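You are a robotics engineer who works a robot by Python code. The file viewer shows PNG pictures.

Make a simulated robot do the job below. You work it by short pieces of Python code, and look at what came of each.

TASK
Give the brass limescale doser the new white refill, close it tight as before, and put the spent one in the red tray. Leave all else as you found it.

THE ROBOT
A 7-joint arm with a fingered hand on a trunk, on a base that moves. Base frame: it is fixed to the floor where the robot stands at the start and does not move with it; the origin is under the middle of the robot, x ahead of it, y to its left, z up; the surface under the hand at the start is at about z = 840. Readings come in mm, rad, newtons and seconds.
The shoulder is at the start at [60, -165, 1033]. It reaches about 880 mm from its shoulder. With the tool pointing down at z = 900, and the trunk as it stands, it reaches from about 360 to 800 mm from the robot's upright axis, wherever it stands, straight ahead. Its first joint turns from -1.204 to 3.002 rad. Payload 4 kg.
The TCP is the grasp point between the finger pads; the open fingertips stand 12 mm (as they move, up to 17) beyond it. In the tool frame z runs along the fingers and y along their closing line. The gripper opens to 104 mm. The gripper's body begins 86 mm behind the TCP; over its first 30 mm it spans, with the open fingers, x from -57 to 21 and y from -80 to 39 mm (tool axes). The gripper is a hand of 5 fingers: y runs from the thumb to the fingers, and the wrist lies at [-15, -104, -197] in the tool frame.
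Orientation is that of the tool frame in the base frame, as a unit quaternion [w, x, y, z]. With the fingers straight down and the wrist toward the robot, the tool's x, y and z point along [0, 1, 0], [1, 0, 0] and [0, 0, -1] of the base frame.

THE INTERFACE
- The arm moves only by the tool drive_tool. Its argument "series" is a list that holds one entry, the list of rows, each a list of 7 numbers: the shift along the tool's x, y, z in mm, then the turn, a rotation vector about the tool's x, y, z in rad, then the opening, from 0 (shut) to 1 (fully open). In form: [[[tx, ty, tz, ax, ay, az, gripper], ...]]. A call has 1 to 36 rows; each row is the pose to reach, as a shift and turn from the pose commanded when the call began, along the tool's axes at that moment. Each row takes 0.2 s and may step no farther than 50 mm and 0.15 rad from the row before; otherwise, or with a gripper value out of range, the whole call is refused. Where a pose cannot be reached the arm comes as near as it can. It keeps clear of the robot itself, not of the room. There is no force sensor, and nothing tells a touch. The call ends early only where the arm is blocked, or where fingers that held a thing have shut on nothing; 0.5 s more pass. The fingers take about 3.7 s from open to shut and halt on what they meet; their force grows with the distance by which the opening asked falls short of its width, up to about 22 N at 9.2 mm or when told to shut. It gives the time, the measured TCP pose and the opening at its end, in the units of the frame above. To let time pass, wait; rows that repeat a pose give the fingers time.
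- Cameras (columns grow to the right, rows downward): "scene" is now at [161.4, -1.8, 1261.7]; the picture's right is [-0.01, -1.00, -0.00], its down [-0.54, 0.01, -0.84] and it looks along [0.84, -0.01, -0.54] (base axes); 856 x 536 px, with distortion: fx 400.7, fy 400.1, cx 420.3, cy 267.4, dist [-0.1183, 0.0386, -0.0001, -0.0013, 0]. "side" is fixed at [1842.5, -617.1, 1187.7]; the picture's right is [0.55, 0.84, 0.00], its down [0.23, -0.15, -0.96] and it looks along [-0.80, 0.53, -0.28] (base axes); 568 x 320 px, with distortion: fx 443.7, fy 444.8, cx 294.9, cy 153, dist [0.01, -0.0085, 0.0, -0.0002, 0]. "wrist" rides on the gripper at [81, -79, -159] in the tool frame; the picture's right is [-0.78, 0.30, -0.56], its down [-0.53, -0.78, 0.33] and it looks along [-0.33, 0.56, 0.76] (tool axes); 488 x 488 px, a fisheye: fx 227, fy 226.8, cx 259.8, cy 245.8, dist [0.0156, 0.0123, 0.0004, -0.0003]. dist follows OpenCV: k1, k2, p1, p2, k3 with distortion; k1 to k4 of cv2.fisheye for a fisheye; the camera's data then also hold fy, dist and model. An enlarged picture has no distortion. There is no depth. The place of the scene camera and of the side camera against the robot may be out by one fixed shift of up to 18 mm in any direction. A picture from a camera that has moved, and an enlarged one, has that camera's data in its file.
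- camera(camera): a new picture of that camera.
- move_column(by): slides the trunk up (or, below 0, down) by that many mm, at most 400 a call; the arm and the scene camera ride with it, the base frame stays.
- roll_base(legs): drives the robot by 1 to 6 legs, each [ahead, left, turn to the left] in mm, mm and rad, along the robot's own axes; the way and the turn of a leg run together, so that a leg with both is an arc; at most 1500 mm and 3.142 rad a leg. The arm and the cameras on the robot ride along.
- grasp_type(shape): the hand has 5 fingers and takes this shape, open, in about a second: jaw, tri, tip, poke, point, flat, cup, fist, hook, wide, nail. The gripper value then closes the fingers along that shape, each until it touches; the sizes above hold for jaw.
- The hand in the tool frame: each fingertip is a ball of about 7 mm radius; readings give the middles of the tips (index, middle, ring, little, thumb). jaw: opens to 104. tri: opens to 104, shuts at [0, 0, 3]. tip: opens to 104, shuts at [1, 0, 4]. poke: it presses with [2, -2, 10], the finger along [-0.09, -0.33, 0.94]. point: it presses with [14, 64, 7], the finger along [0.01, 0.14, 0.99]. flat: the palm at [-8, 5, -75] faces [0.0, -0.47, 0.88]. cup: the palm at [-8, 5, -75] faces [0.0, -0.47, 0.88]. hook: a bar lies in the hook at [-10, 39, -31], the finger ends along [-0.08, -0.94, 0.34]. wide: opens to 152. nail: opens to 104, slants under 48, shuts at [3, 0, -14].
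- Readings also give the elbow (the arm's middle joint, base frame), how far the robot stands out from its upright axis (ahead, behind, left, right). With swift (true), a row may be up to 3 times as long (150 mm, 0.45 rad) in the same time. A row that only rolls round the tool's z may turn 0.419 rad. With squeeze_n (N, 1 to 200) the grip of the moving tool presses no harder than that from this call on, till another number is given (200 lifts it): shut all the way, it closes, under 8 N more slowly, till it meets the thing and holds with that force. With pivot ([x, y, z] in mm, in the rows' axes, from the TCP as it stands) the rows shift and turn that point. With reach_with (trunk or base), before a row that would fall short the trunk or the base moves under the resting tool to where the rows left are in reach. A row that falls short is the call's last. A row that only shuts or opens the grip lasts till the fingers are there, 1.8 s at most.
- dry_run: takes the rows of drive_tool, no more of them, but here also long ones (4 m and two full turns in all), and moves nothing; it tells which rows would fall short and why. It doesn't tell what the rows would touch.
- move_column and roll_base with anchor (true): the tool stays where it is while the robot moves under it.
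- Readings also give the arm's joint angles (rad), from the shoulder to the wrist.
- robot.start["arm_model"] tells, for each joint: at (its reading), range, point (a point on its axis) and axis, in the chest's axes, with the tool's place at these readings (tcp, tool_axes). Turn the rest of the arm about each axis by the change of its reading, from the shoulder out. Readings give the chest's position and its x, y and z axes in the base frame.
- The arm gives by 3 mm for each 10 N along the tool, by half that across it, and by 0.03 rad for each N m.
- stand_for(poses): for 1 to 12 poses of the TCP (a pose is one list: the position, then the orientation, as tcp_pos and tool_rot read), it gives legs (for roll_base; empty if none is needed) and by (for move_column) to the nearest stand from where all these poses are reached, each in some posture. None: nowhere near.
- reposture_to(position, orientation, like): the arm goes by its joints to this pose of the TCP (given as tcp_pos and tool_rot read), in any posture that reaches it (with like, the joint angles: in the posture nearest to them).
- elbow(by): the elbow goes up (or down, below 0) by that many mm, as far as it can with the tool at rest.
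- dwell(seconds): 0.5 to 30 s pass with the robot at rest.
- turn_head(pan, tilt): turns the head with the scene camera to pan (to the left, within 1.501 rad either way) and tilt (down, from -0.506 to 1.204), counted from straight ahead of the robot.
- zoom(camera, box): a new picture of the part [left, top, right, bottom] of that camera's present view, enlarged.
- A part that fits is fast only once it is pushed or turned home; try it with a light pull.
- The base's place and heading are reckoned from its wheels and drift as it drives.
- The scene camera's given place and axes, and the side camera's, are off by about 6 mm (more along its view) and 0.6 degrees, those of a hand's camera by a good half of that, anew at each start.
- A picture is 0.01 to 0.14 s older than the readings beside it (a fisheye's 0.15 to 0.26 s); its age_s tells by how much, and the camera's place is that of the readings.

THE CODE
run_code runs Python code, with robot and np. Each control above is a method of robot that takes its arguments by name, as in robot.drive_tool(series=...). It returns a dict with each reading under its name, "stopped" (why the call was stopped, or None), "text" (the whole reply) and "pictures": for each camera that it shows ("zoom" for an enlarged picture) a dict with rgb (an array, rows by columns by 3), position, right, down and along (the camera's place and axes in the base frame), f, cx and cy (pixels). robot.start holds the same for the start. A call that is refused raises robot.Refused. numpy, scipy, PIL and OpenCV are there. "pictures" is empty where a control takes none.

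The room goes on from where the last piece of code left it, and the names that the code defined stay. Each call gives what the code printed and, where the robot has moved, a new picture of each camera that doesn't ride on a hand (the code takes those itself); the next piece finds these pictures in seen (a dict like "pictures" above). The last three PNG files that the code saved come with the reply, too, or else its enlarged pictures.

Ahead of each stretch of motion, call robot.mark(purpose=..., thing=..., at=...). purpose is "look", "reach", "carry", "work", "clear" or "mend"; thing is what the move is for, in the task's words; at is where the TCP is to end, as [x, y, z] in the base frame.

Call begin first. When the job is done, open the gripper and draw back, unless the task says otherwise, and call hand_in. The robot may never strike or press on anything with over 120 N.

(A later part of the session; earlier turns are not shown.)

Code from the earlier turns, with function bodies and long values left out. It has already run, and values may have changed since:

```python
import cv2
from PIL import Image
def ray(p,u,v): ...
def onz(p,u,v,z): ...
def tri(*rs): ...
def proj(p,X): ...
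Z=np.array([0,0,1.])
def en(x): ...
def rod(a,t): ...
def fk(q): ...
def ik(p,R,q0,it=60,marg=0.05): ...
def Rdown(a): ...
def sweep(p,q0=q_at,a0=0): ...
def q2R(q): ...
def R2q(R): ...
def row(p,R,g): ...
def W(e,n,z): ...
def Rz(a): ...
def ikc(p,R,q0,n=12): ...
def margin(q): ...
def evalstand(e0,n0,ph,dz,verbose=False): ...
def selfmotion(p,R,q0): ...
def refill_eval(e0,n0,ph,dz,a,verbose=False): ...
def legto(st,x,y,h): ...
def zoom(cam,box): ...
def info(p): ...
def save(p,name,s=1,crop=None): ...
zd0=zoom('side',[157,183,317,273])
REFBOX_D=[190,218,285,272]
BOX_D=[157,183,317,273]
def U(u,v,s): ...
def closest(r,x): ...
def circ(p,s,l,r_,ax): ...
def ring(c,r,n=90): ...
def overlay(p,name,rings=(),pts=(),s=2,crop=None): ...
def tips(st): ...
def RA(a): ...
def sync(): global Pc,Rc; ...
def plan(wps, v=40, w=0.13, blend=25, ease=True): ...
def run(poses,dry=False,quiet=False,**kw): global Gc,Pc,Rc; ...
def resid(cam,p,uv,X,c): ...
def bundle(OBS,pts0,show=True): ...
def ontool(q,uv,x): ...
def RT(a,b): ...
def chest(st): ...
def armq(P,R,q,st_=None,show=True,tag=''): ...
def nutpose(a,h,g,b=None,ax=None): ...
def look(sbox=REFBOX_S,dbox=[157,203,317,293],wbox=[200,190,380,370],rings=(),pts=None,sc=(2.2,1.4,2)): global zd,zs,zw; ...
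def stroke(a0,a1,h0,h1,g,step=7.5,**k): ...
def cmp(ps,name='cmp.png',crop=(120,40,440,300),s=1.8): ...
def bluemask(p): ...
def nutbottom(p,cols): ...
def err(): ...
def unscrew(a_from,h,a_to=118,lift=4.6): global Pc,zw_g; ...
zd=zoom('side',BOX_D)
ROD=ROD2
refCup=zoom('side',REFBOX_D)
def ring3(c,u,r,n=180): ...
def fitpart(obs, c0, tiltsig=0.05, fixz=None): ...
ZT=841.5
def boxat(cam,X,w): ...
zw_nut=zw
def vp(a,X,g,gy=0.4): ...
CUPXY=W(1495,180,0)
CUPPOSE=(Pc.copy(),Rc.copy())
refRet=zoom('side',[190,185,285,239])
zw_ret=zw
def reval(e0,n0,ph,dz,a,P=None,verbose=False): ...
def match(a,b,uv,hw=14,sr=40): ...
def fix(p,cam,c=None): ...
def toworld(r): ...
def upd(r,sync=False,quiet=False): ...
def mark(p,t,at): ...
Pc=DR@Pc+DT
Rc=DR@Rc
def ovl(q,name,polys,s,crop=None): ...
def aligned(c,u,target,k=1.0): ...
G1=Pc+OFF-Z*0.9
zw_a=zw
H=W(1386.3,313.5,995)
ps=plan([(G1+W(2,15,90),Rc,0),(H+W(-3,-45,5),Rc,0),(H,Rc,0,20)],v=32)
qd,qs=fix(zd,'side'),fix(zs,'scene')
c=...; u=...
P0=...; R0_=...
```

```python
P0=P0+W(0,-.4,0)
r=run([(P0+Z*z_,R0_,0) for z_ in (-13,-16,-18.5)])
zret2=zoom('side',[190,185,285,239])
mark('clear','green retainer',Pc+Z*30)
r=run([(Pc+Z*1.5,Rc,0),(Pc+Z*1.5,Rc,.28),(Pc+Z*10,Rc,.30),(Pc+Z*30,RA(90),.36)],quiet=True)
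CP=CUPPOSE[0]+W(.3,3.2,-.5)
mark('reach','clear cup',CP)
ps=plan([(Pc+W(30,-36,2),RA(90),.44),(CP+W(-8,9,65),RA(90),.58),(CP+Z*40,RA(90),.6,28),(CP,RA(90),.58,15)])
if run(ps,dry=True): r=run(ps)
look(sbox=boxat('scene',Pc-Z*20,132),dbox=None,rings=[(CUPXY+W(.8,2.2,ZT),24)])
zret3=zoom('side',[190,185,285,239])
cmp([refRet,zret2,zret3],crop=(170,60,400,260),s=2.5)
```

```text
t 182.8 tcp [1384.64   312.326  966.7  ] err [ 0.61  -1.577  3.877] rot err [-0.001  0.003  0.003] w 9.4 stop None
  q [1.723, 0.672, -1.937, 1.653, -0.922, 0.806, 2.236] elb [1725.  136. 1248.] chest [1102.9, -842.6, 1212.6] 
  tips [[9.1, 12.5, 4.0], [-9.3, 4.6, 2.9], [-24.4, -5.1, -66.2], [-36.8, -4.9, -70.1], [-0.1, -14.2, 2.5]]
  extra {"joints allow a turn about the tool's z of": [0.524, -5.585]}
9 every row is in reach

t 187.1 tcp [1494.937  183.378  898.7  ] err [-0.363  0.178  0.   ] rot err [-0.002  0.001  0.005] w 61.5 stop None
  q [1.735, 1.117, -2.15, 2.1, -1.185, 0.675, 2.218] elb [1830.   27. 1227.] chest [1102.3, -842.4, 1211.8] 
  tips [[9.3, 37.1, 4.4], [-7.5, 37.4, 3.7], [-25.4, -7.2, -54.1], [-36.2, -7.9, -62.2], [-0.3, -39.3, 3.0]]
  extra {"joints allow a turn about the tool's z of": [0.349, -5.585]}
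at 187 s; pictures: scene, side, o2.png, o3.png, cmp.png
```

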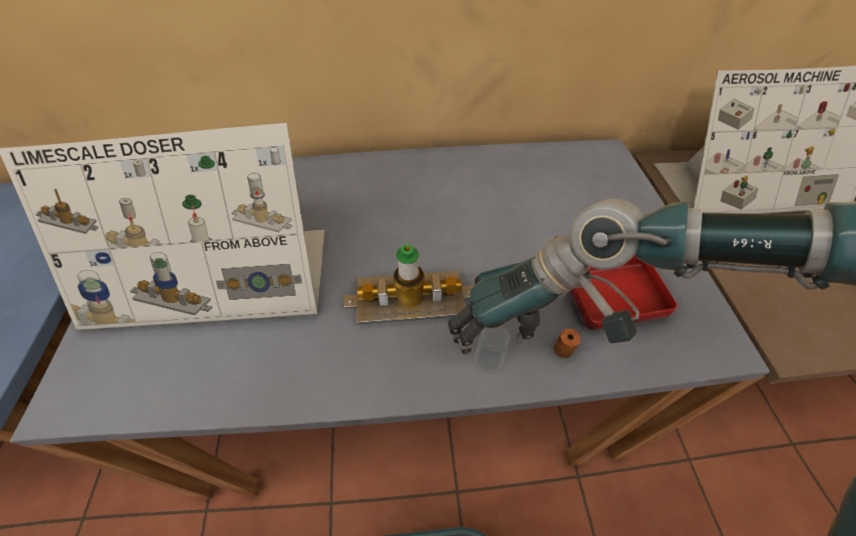

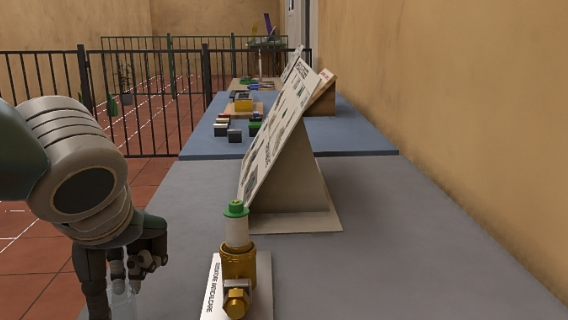

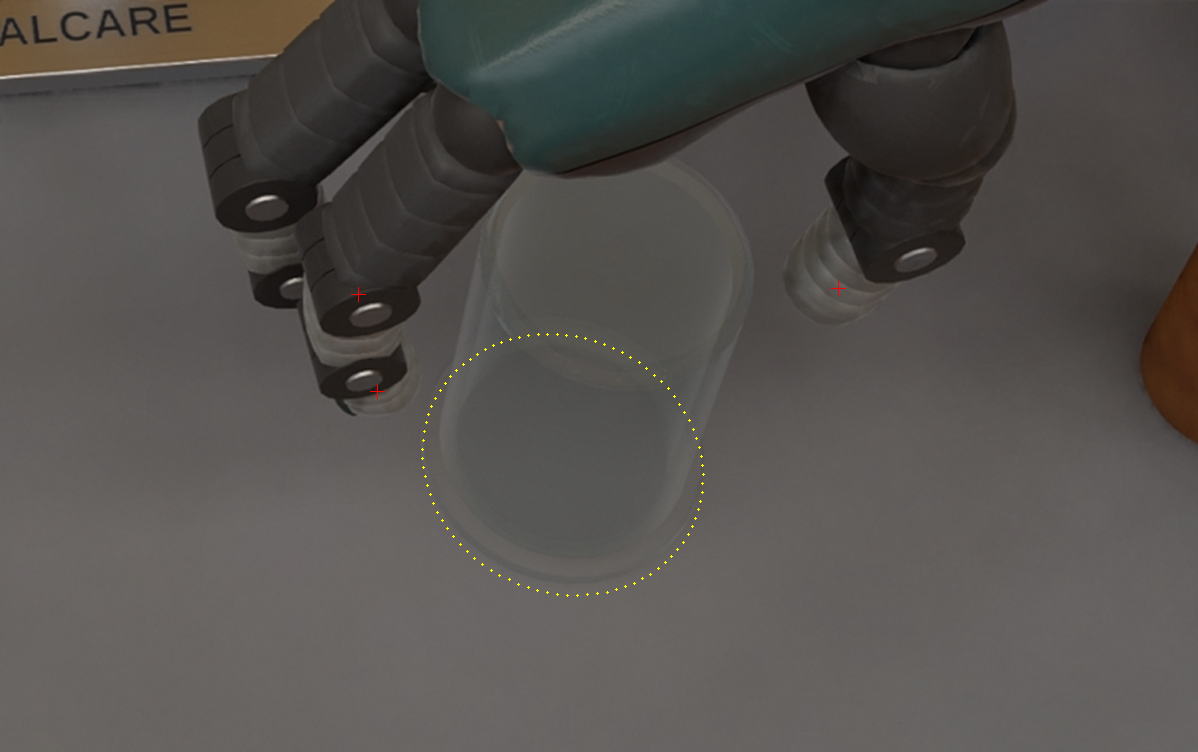

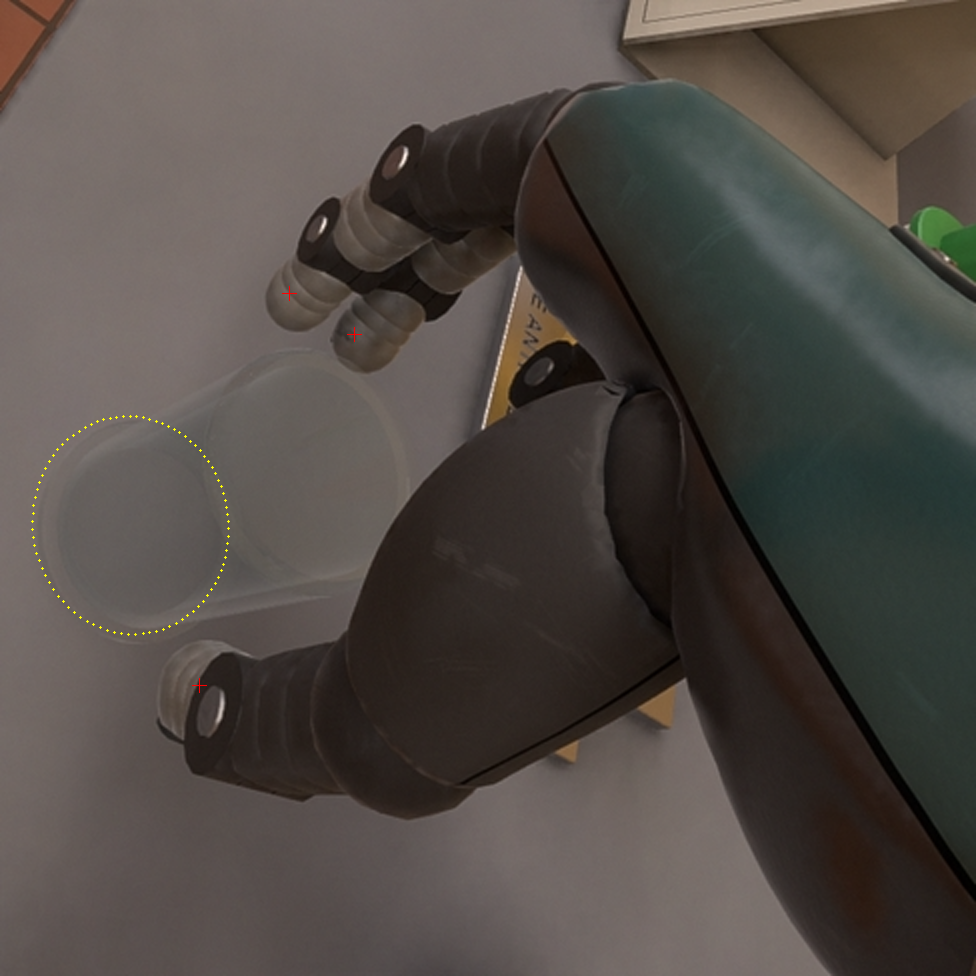

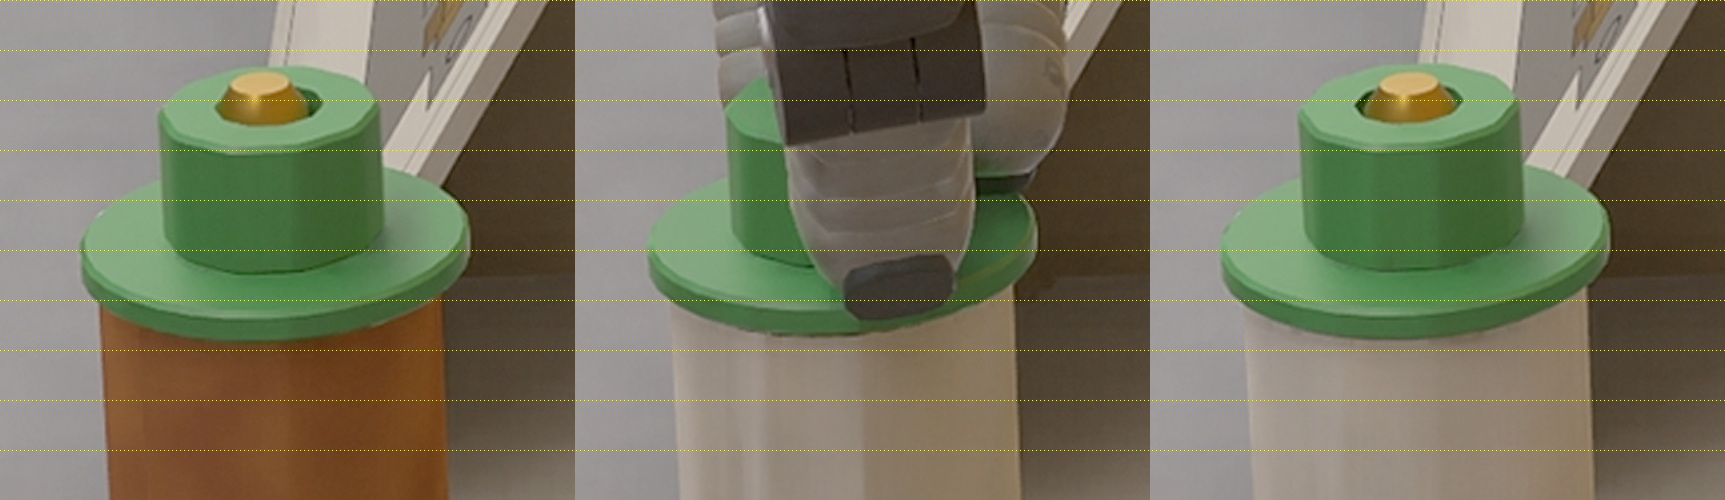

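```python
zchk=zoom('side',REFBOX_D)
cmp([refCup,zchk],crop=(160,0,420,270),s=3.2)
zchk2=zoom('scene',[345,232,477,314]);save(zchk2,'o2.png',2,crop=(250,40,600,500))
```

```text
at 187 s; pictures: cmp.png, o2.png
```

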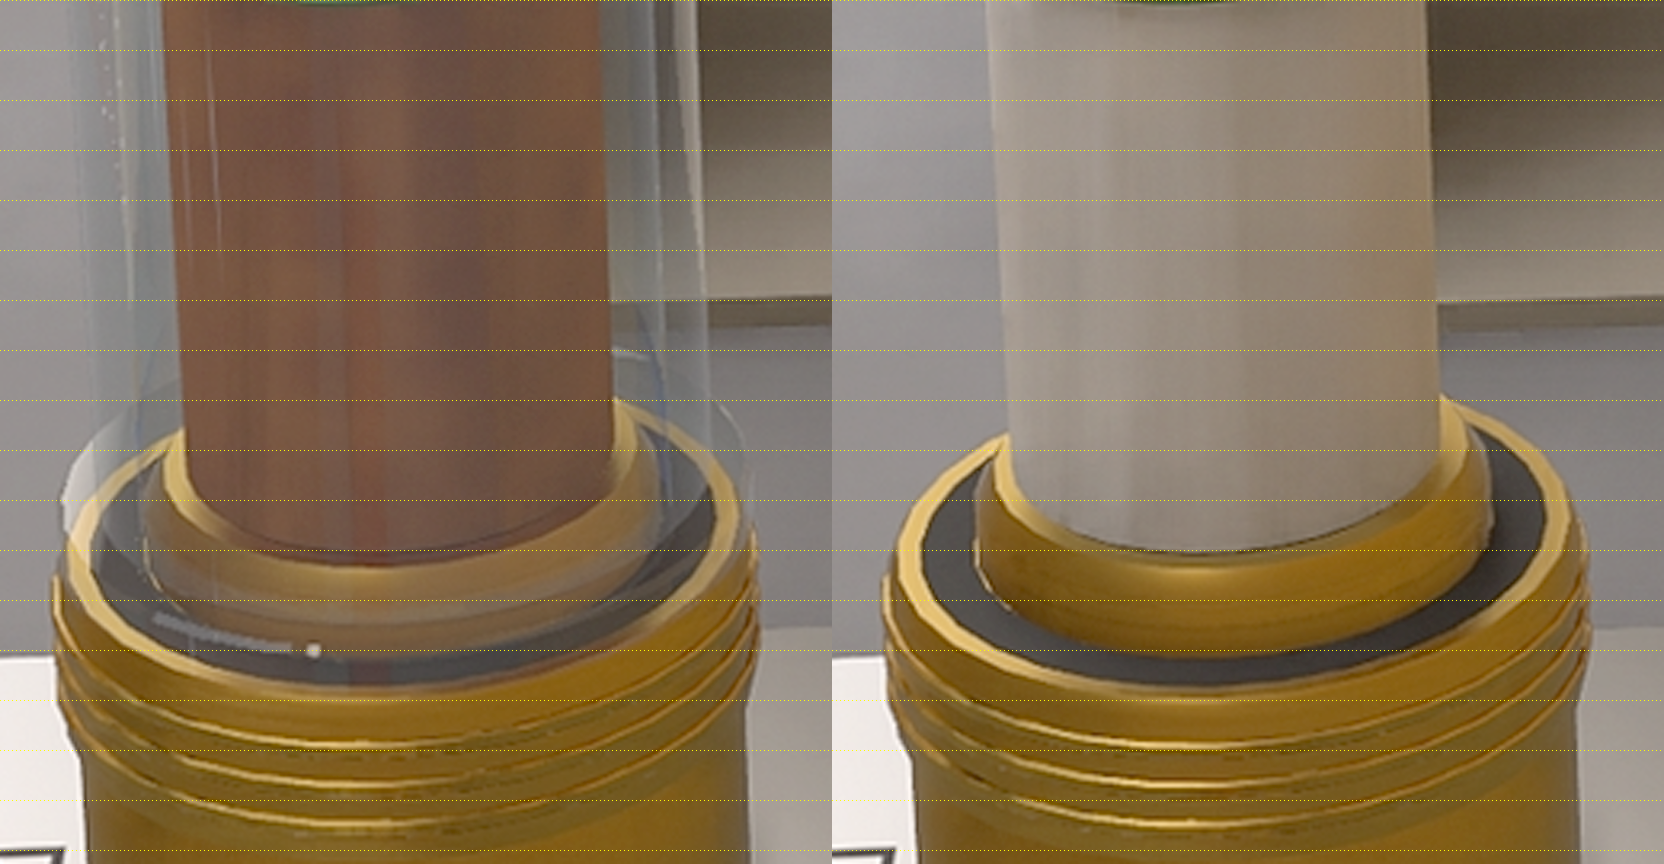

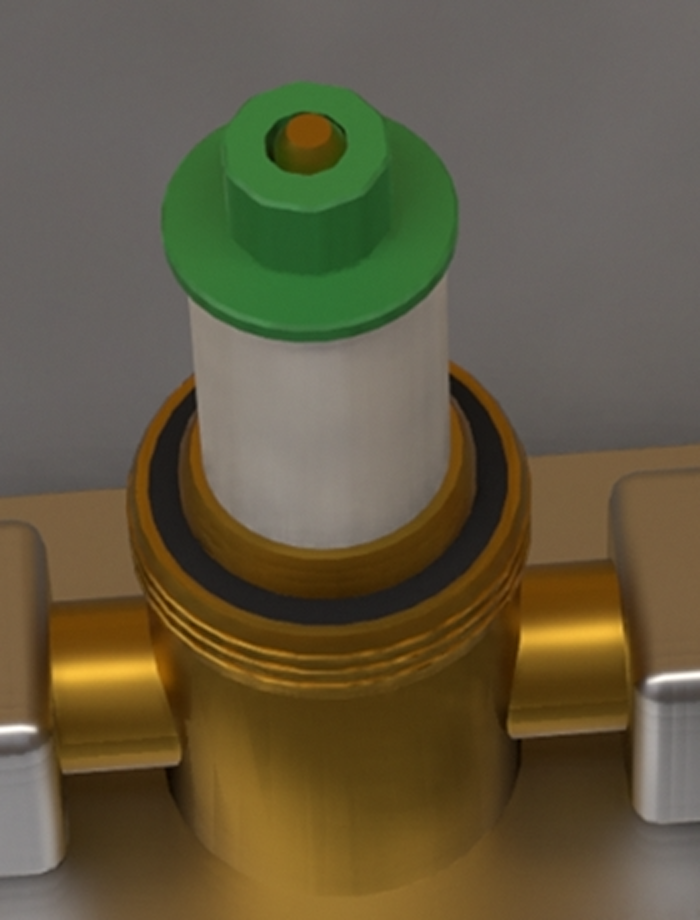

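```python
H=W(1384.4,308.9,1040)
mark('carry','clear cup',H)
G1=Pc.copy()
r=run([(G1,Rc,.47),(G1,Rc,0),(G1+Z*6,Rc,0),(G1+Z*22,Rc,0)],squeeze_n=17)
if 26<r['width']<42 and not r['stopped']:
    ps=plan([(G1+W(-10,12,90),Rc,0),(H+W(40,-46,5),Rc,0),(H,Rc,0,22)],v=36)
    if run(ps,dry=True): r=run(ps)
def enh(p,name,crop,s,clip=4):
    im=p['rgb'][crop[1]:crop[3],crop[0]:crop[2]].astype(np.float32)
    im=cv2.GaussianBlur(im,(0,0),.8);bl=cv2.GaussianBlur(im,(0,0),12)
    im=np.clip(bl*1.2+(im-bl)*clip,0,255).astype(np.uint8)
    Image.fromarray(cv2.resize(im,None,fx=s,fy=s,interpolation=cv2.INTER_CUBIC)).save(name)
zd=zoom('side',[147,115,327,217]);zs=zoom('scene',[335,188,481,280])
enh(zd,'o1.png',(200,0,380,320),3.5,2.5);enh(zs,'o2.png',(280,0,580,536),2.2,5)
```

```text
t 189.0 tcp [1497.896  181.676  921.9  ] err [ 2.596 -1.524  1.2  ] rot err [-0.002  0.001  0.005] w 36.5 stop None
  q [1.799, 1.133, -2.155, 2.126, -1.161, 0.71, 2.239] elb [1832.   21. 1240.] chest [1102.3, -842.5, 1212.3] 
  tips [[8.8, 26.2, 3.9], [-7.7, 25.8, 3.1], [-24.2, -5.5, -64.3], [-36.4, -6.3, -69.9], [-0.2, -25.2, 3.2]]
  extra {"joints allow a turn about the tool's z of": [0.349, -4.363]}
9 every row is in reach

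t 191.2 tcp [1386.329  306.649 1039.1  ] err [ 1.929 -2.251 -0.9  ] rot err [-0.003  0.002  0.002] w 36.5 stop None
  q [1.888, 0.684, -1.932, 1.702, -0.881, 0.894, 2.321] elb [1725.  125. 1291.] chest [1101.9, -842.2, 1213.3] 
  tips [[9.2, 24.7, 3.9], [-8.9, 25.2, 2.8], [-24.9, -4.2, -66.5], [-37.5, -5.4, -71.2], [0.2, -24.9, 3.0]]
  extra {"joints allow a turn about the tool's z of": [0.524, -5.585]}
at 191 s; pictures: scene, side, o1.png, o2.png
```

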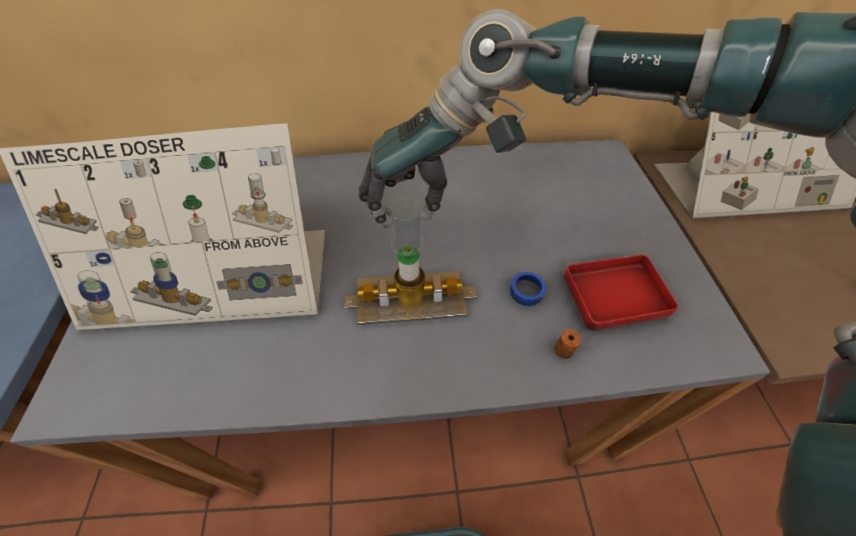

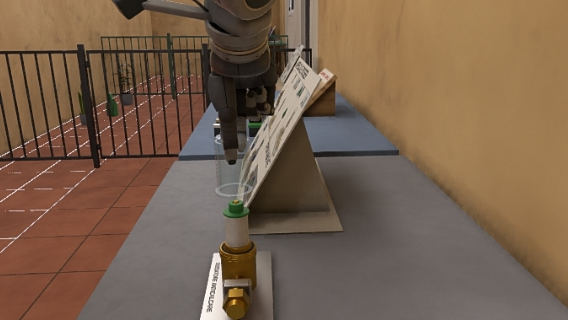

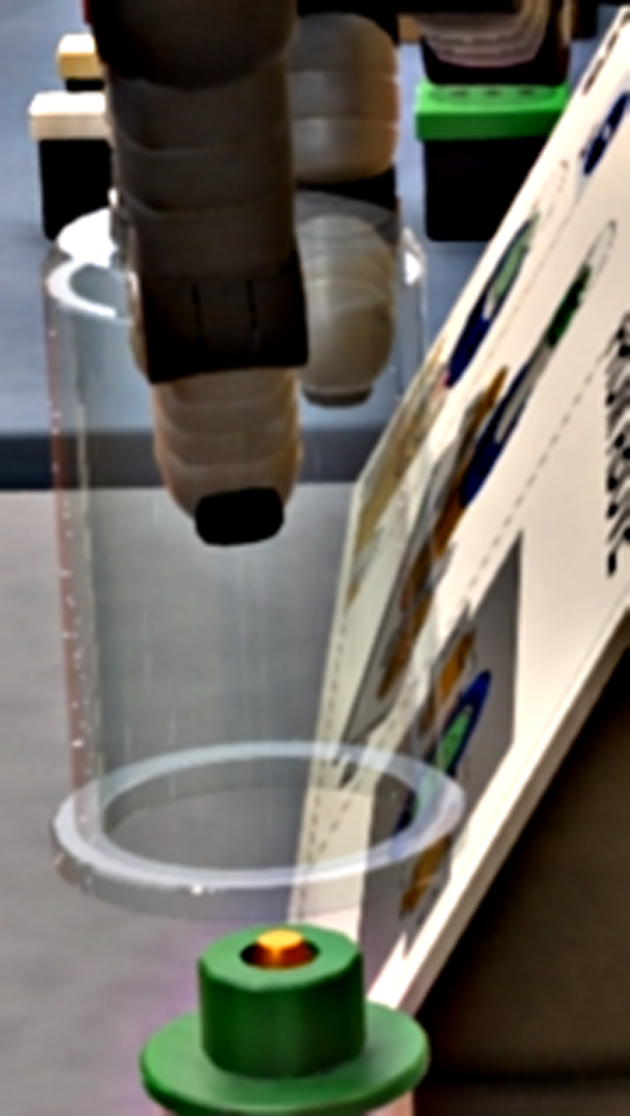

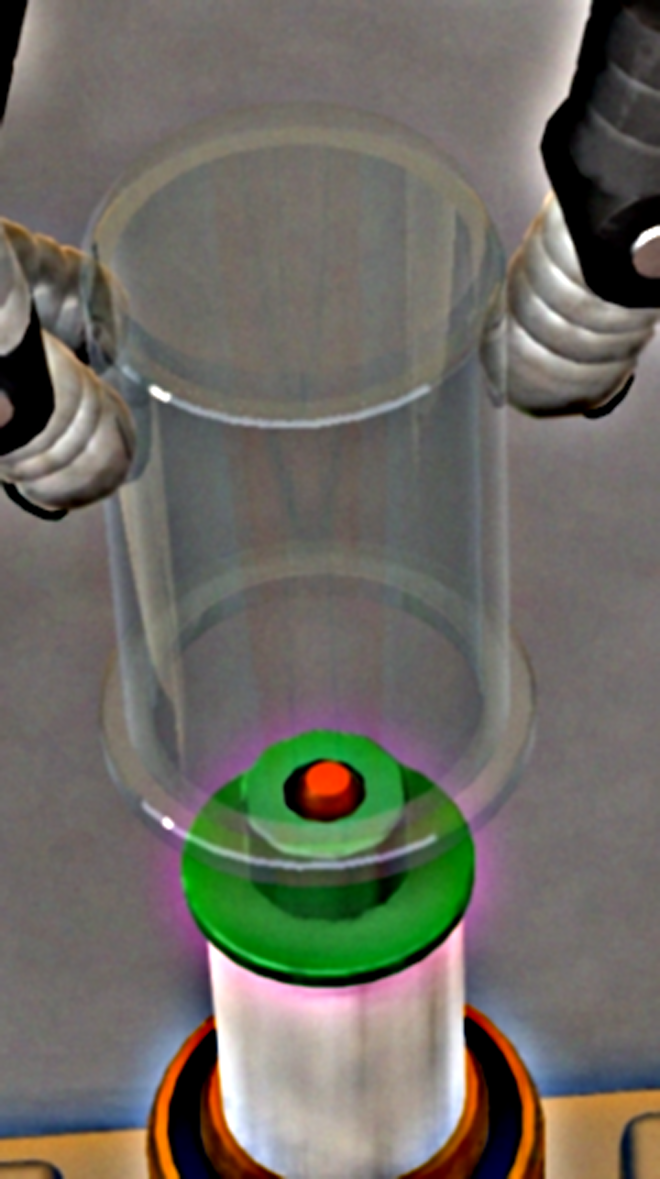

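```python
qd,qs=fix(zd,'side'),fix(zs,'scene')
def sh(px,o): return [(u_+o,v_) for u_,v_ in px]
print('rod',en(tri(ray(qd,*U(979,938,3.5)),ray(qs,*U(943,777,2.2)))[0]-ROD))
c,u=fitpart([(qd,3.5,4,24.3,sh([(52,835),(466,805),(280,741),(130,775),(230,887),(400,856)],700)),(qd,3.5,0,24.3,sh([(240,922)],700)),
(qd,3.5,70.5,21.5,sh([(44,285),(425,268)],700)),(qs,2.2,4,24.3,sh([(100,725),(537,708),(310,868),(320,545)],616)),(qs,2.2,70.5,21.5,sh([(80,265),(507,262),(290,426)],616))],ROD+Z*11)
print(en(c-ROD))
```

```text
rod [ 0.275 -0.1    0.57 ]
centre [1385.384  305.868  982.149] tilt deg [-0.301 -0.099] rms 0.727547234773999
[-0.149 -1.825 12.037]
at 191 s; pictures: none, as the robot has not moved
```

```python
P0,R0_=aligned(c,u,ROD+W(.15,-.2,.5),0.5)
mark('work','clear cup',P0-Z*67)
r=run([(P0+Z*z_,R0_,0) for z_ in (6,-1,-8,-12.5,-16.5,-22,-30,-39,-47,-52)])
look(sbox=[335,212,481,304],dbox=[147,170,327,272],rings=[(ROD-Z*48,24.3),(ROD+Z*23.8,19.3)],pts=[],sc=(3,1.6,2))
```

```text
t 193.5 tcp [1385.735  308.6    975.7  ] err [ 0.884 -1.975 -0.762] rot err [-0.003 -0.001  0.002] w 36.5 stop None
  q [1.778, 0.672, -1.97, 1.688, -0.937, 0.799, 2.274] elb [1728.  133. 1260.] chest [1102.1, -842.3, 1213.3] 
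  tips [[9.2, 24.7, 3.9], [-8.9, 25.2, 2.8], [-24.9, -4.2, -66.5], [-37.5, -5.4, -71.2], [0.2, -25.0, 2.3]]
  extra {"joints allow a turn about the tool's z of": [0.524, -5.585]}
at 194 s; pictures: scene, side, o1.png, o2.png, o3.png
```

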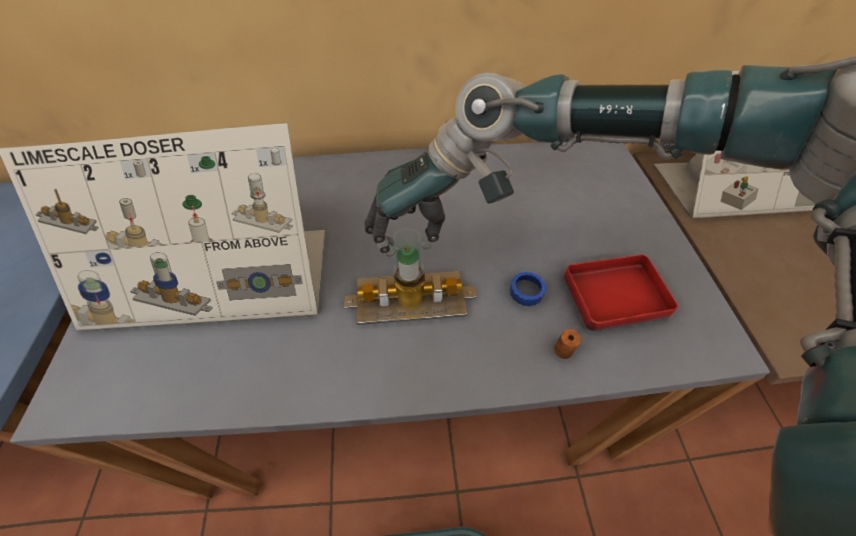

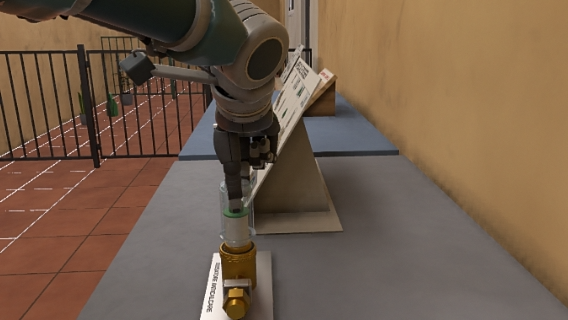

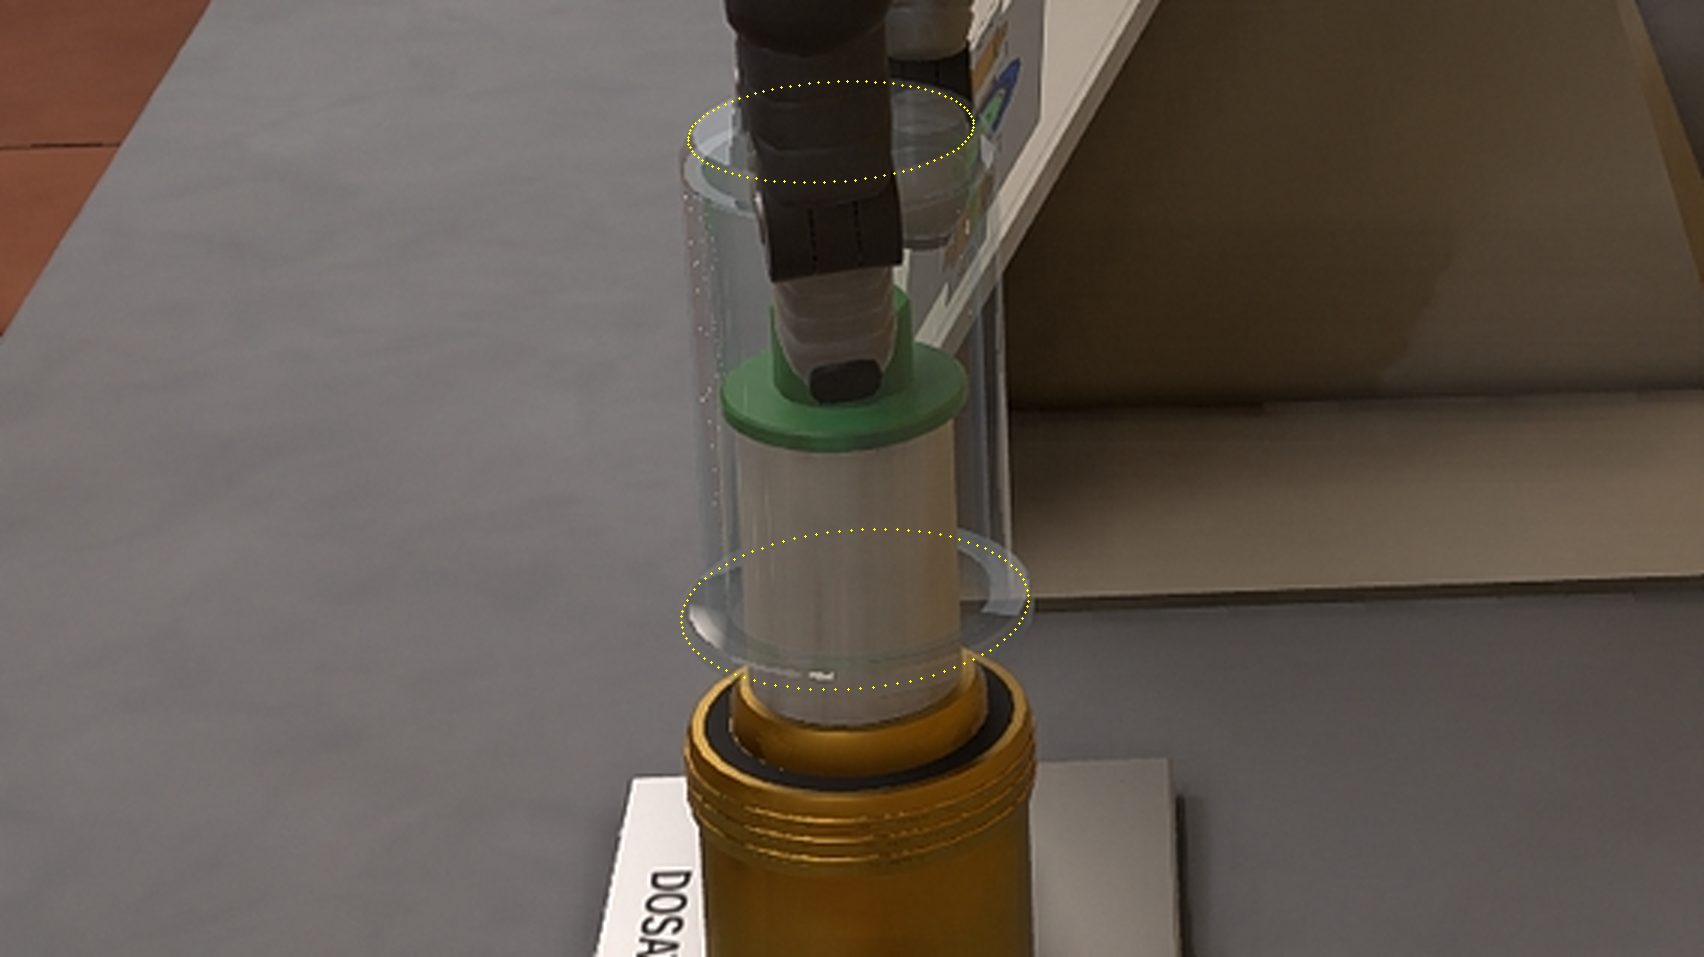

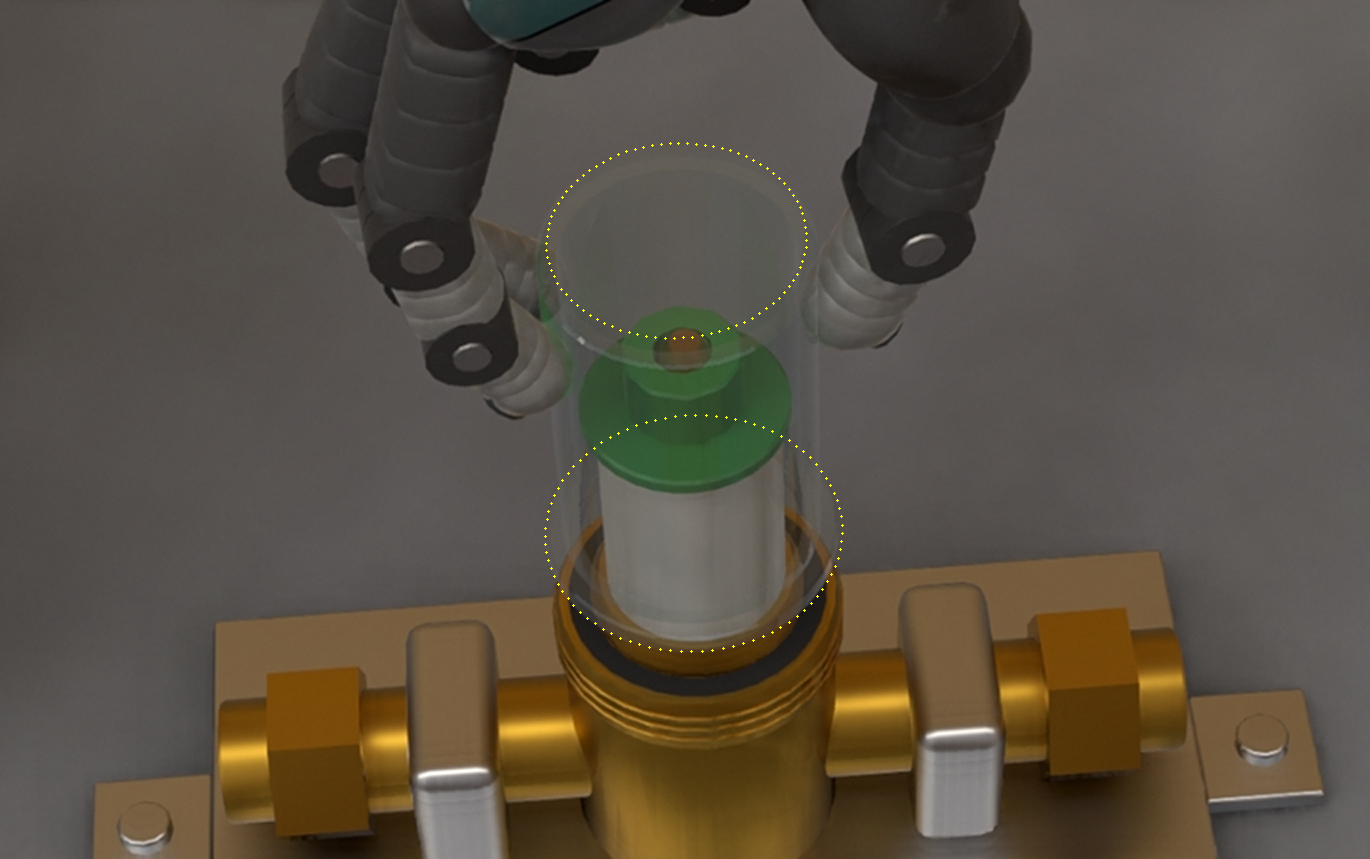

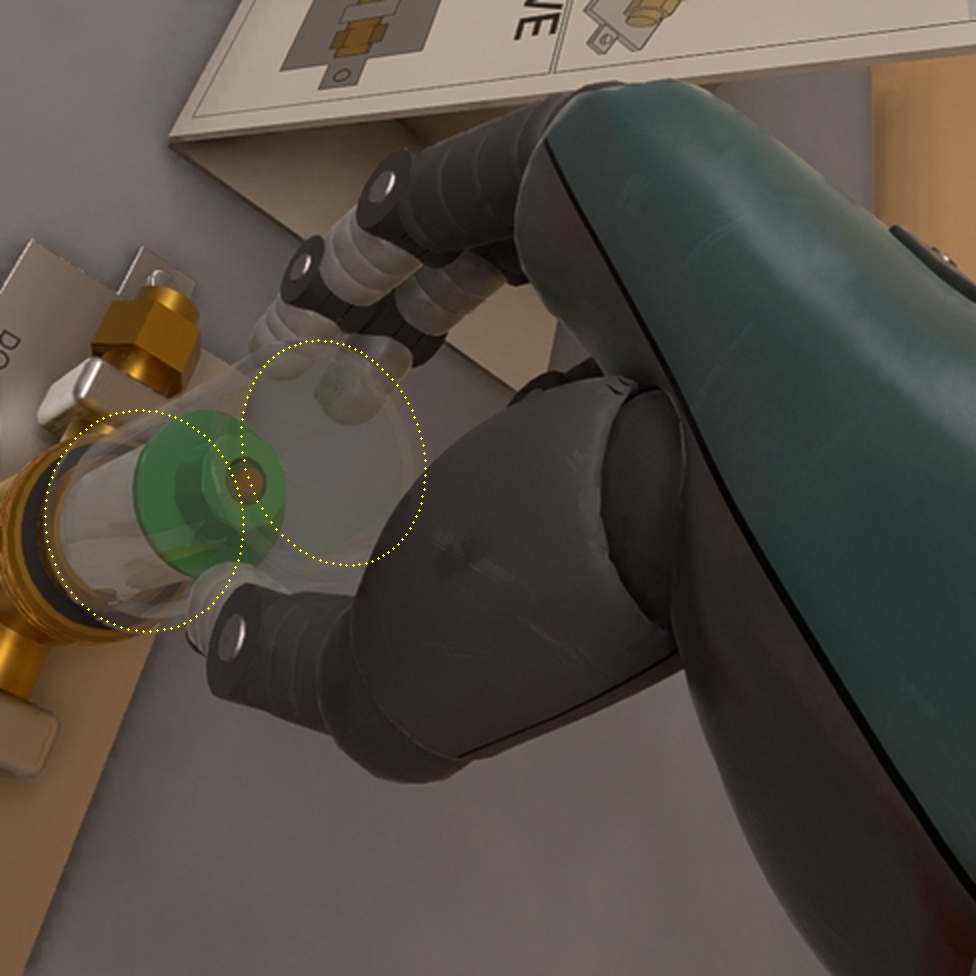

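```python
P0=P0+W(0,-.7,0)
r=run([(P0+Z*z_,R0_,0) for z_ in (-56,-59.5,-63,-66,-68.5,-70.5)])
zc1=zoom('side',REFBOX_D);zc1b=zoom('side',BOX_D)
cmp([refCup,zc1],crop=(160,60,420,270),s=3.2)
cmp([zd0,zc1b],'cmp2.png',crop=(200,0,360,140),s=5)
```

```text
t 194.9 tcp [1386.642  308.179  961.9  ] err [ 1.792 -1.696  3.938] rot err [0.    0.    0.002] w 36.4 stop None
  q [1.751, 0.667, -1.979, 1.682, -0.951, 0.771, 2.262] elb [1724.  138. 1255.] chest [1101.4, -842.7, 1213.1] 
  tips [[9.2, 24.7, 3.9], [-8.9, 25.2, 2.8], [-24.9, -4.2, -66.5], [-37.5, -5.4, -71.2], [0.2, -25.0, 2.3]]
  extra {"joints allow a turn about the tool's z of": [0.524, -5.585]}
at 195 s; pictures: scene, side, cmp.png, cmp2.png
```

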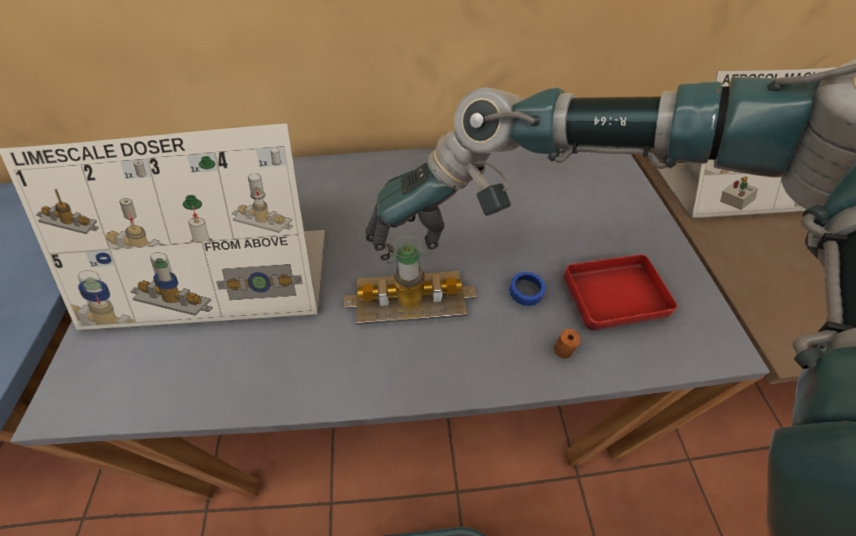

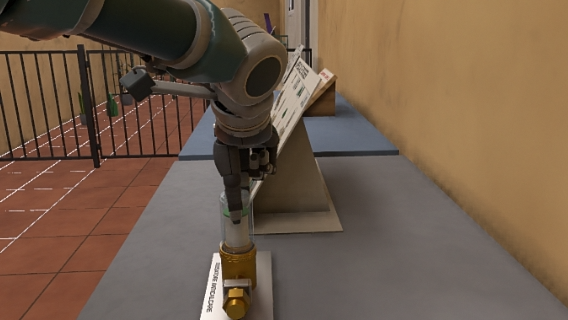

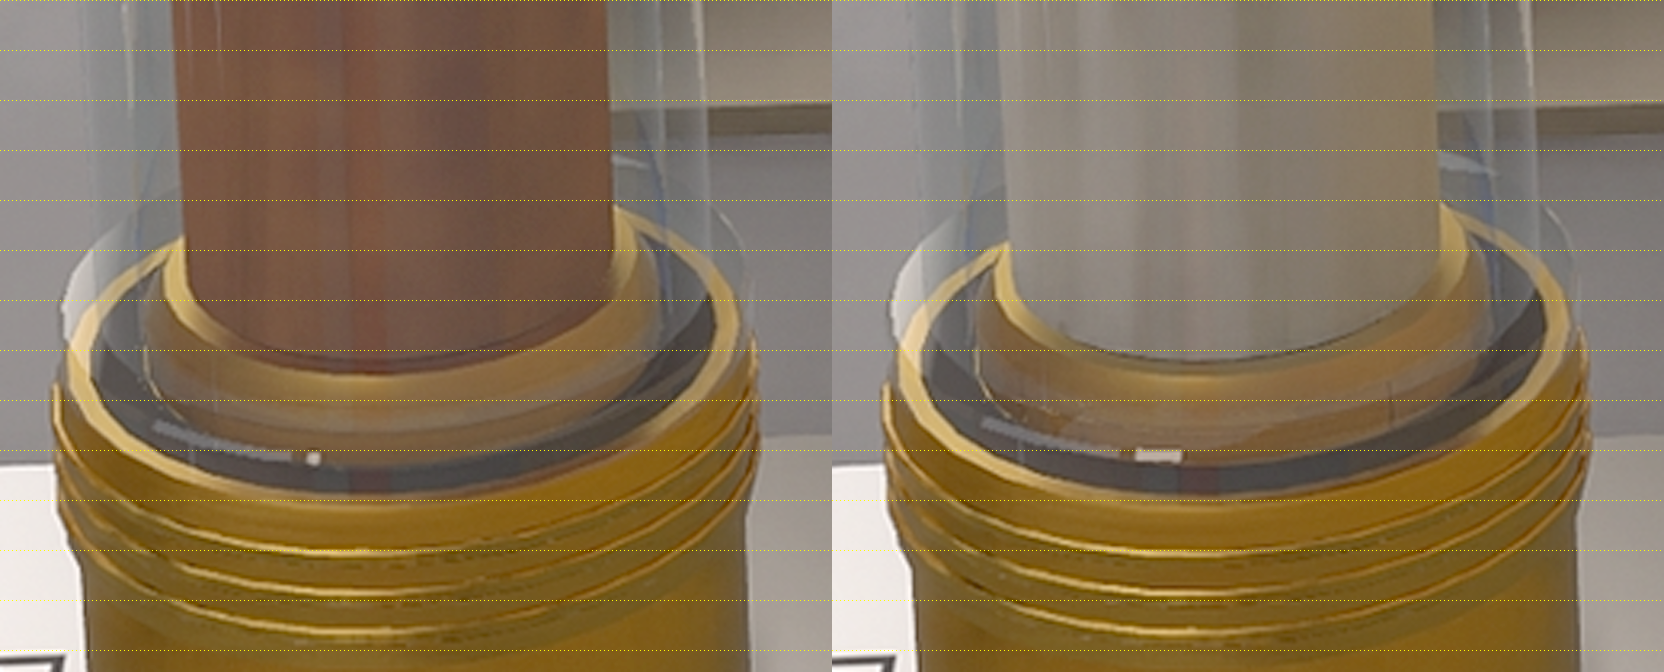

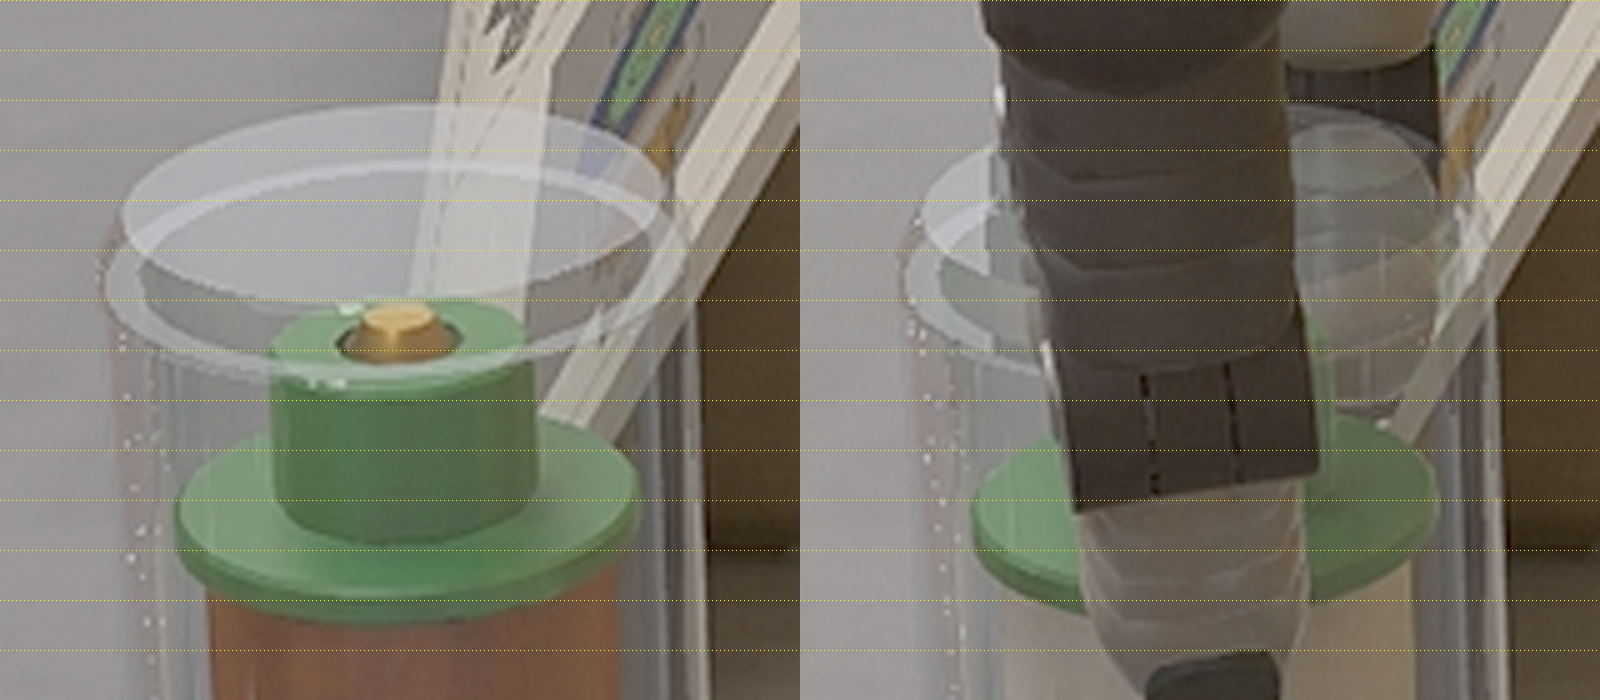

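```python
Pc=Pc+W(1.5,-1.6,.3)
mark('clear','clear cup',Pc+Z*45)
r=run([(Pc+Z*3,Rc,0),(Pc+Z*3,Rc,.52),(Pc+Z*15,Rc,.54),(Pc+Z*44,RA(90),.58)],quiet=True)
NP=W(1585,300.5,856.5);Rn=RT(82,27)
mark('reach','blue ring nut',NP)
ps=plan([(Pc+W(85,-2,3),RT(88,8),.64),(NP+W(-22,0,95),RT(83,24),.72),(NP+Z*30,Rn,.73,30),(NP,Rn,.72,11)])
if run(ps,dry=True): r=run(ps)
look(sbox=boxat('scene',Pc,132),dbox=None)
cmp([zw_nut,zw],crop=(40,110,250,380),s=3.4)
```

```text
11 every row is in reach

t 199.4 tcp [1584.242  301.317  856.4  ] err [-0.758  0.817 -0.1  ] rot err [-0.004  0.003 -0.003] w 73.6 stop None
  q [1.449, 0.791, -1.981, 1.1, -0.604, 1.307, 1.854] elb [1758.  114. 1174.] chest [1102.6, -842.6, 1211.5] 
  tips [[9.7, 44.7, 4.2], [-7.7, 44.0, 3.8], [-24.9, -6.8, -55.1], [-35.4, -8.4, -61.6], [-0.2, -44.9, 3.0]]
  extra {"joints allow a turn about the tool's z of": [0.873, -0.873]}
at 199 s; pictures: scene, side, o2.png, o3.png, cmp.png
```

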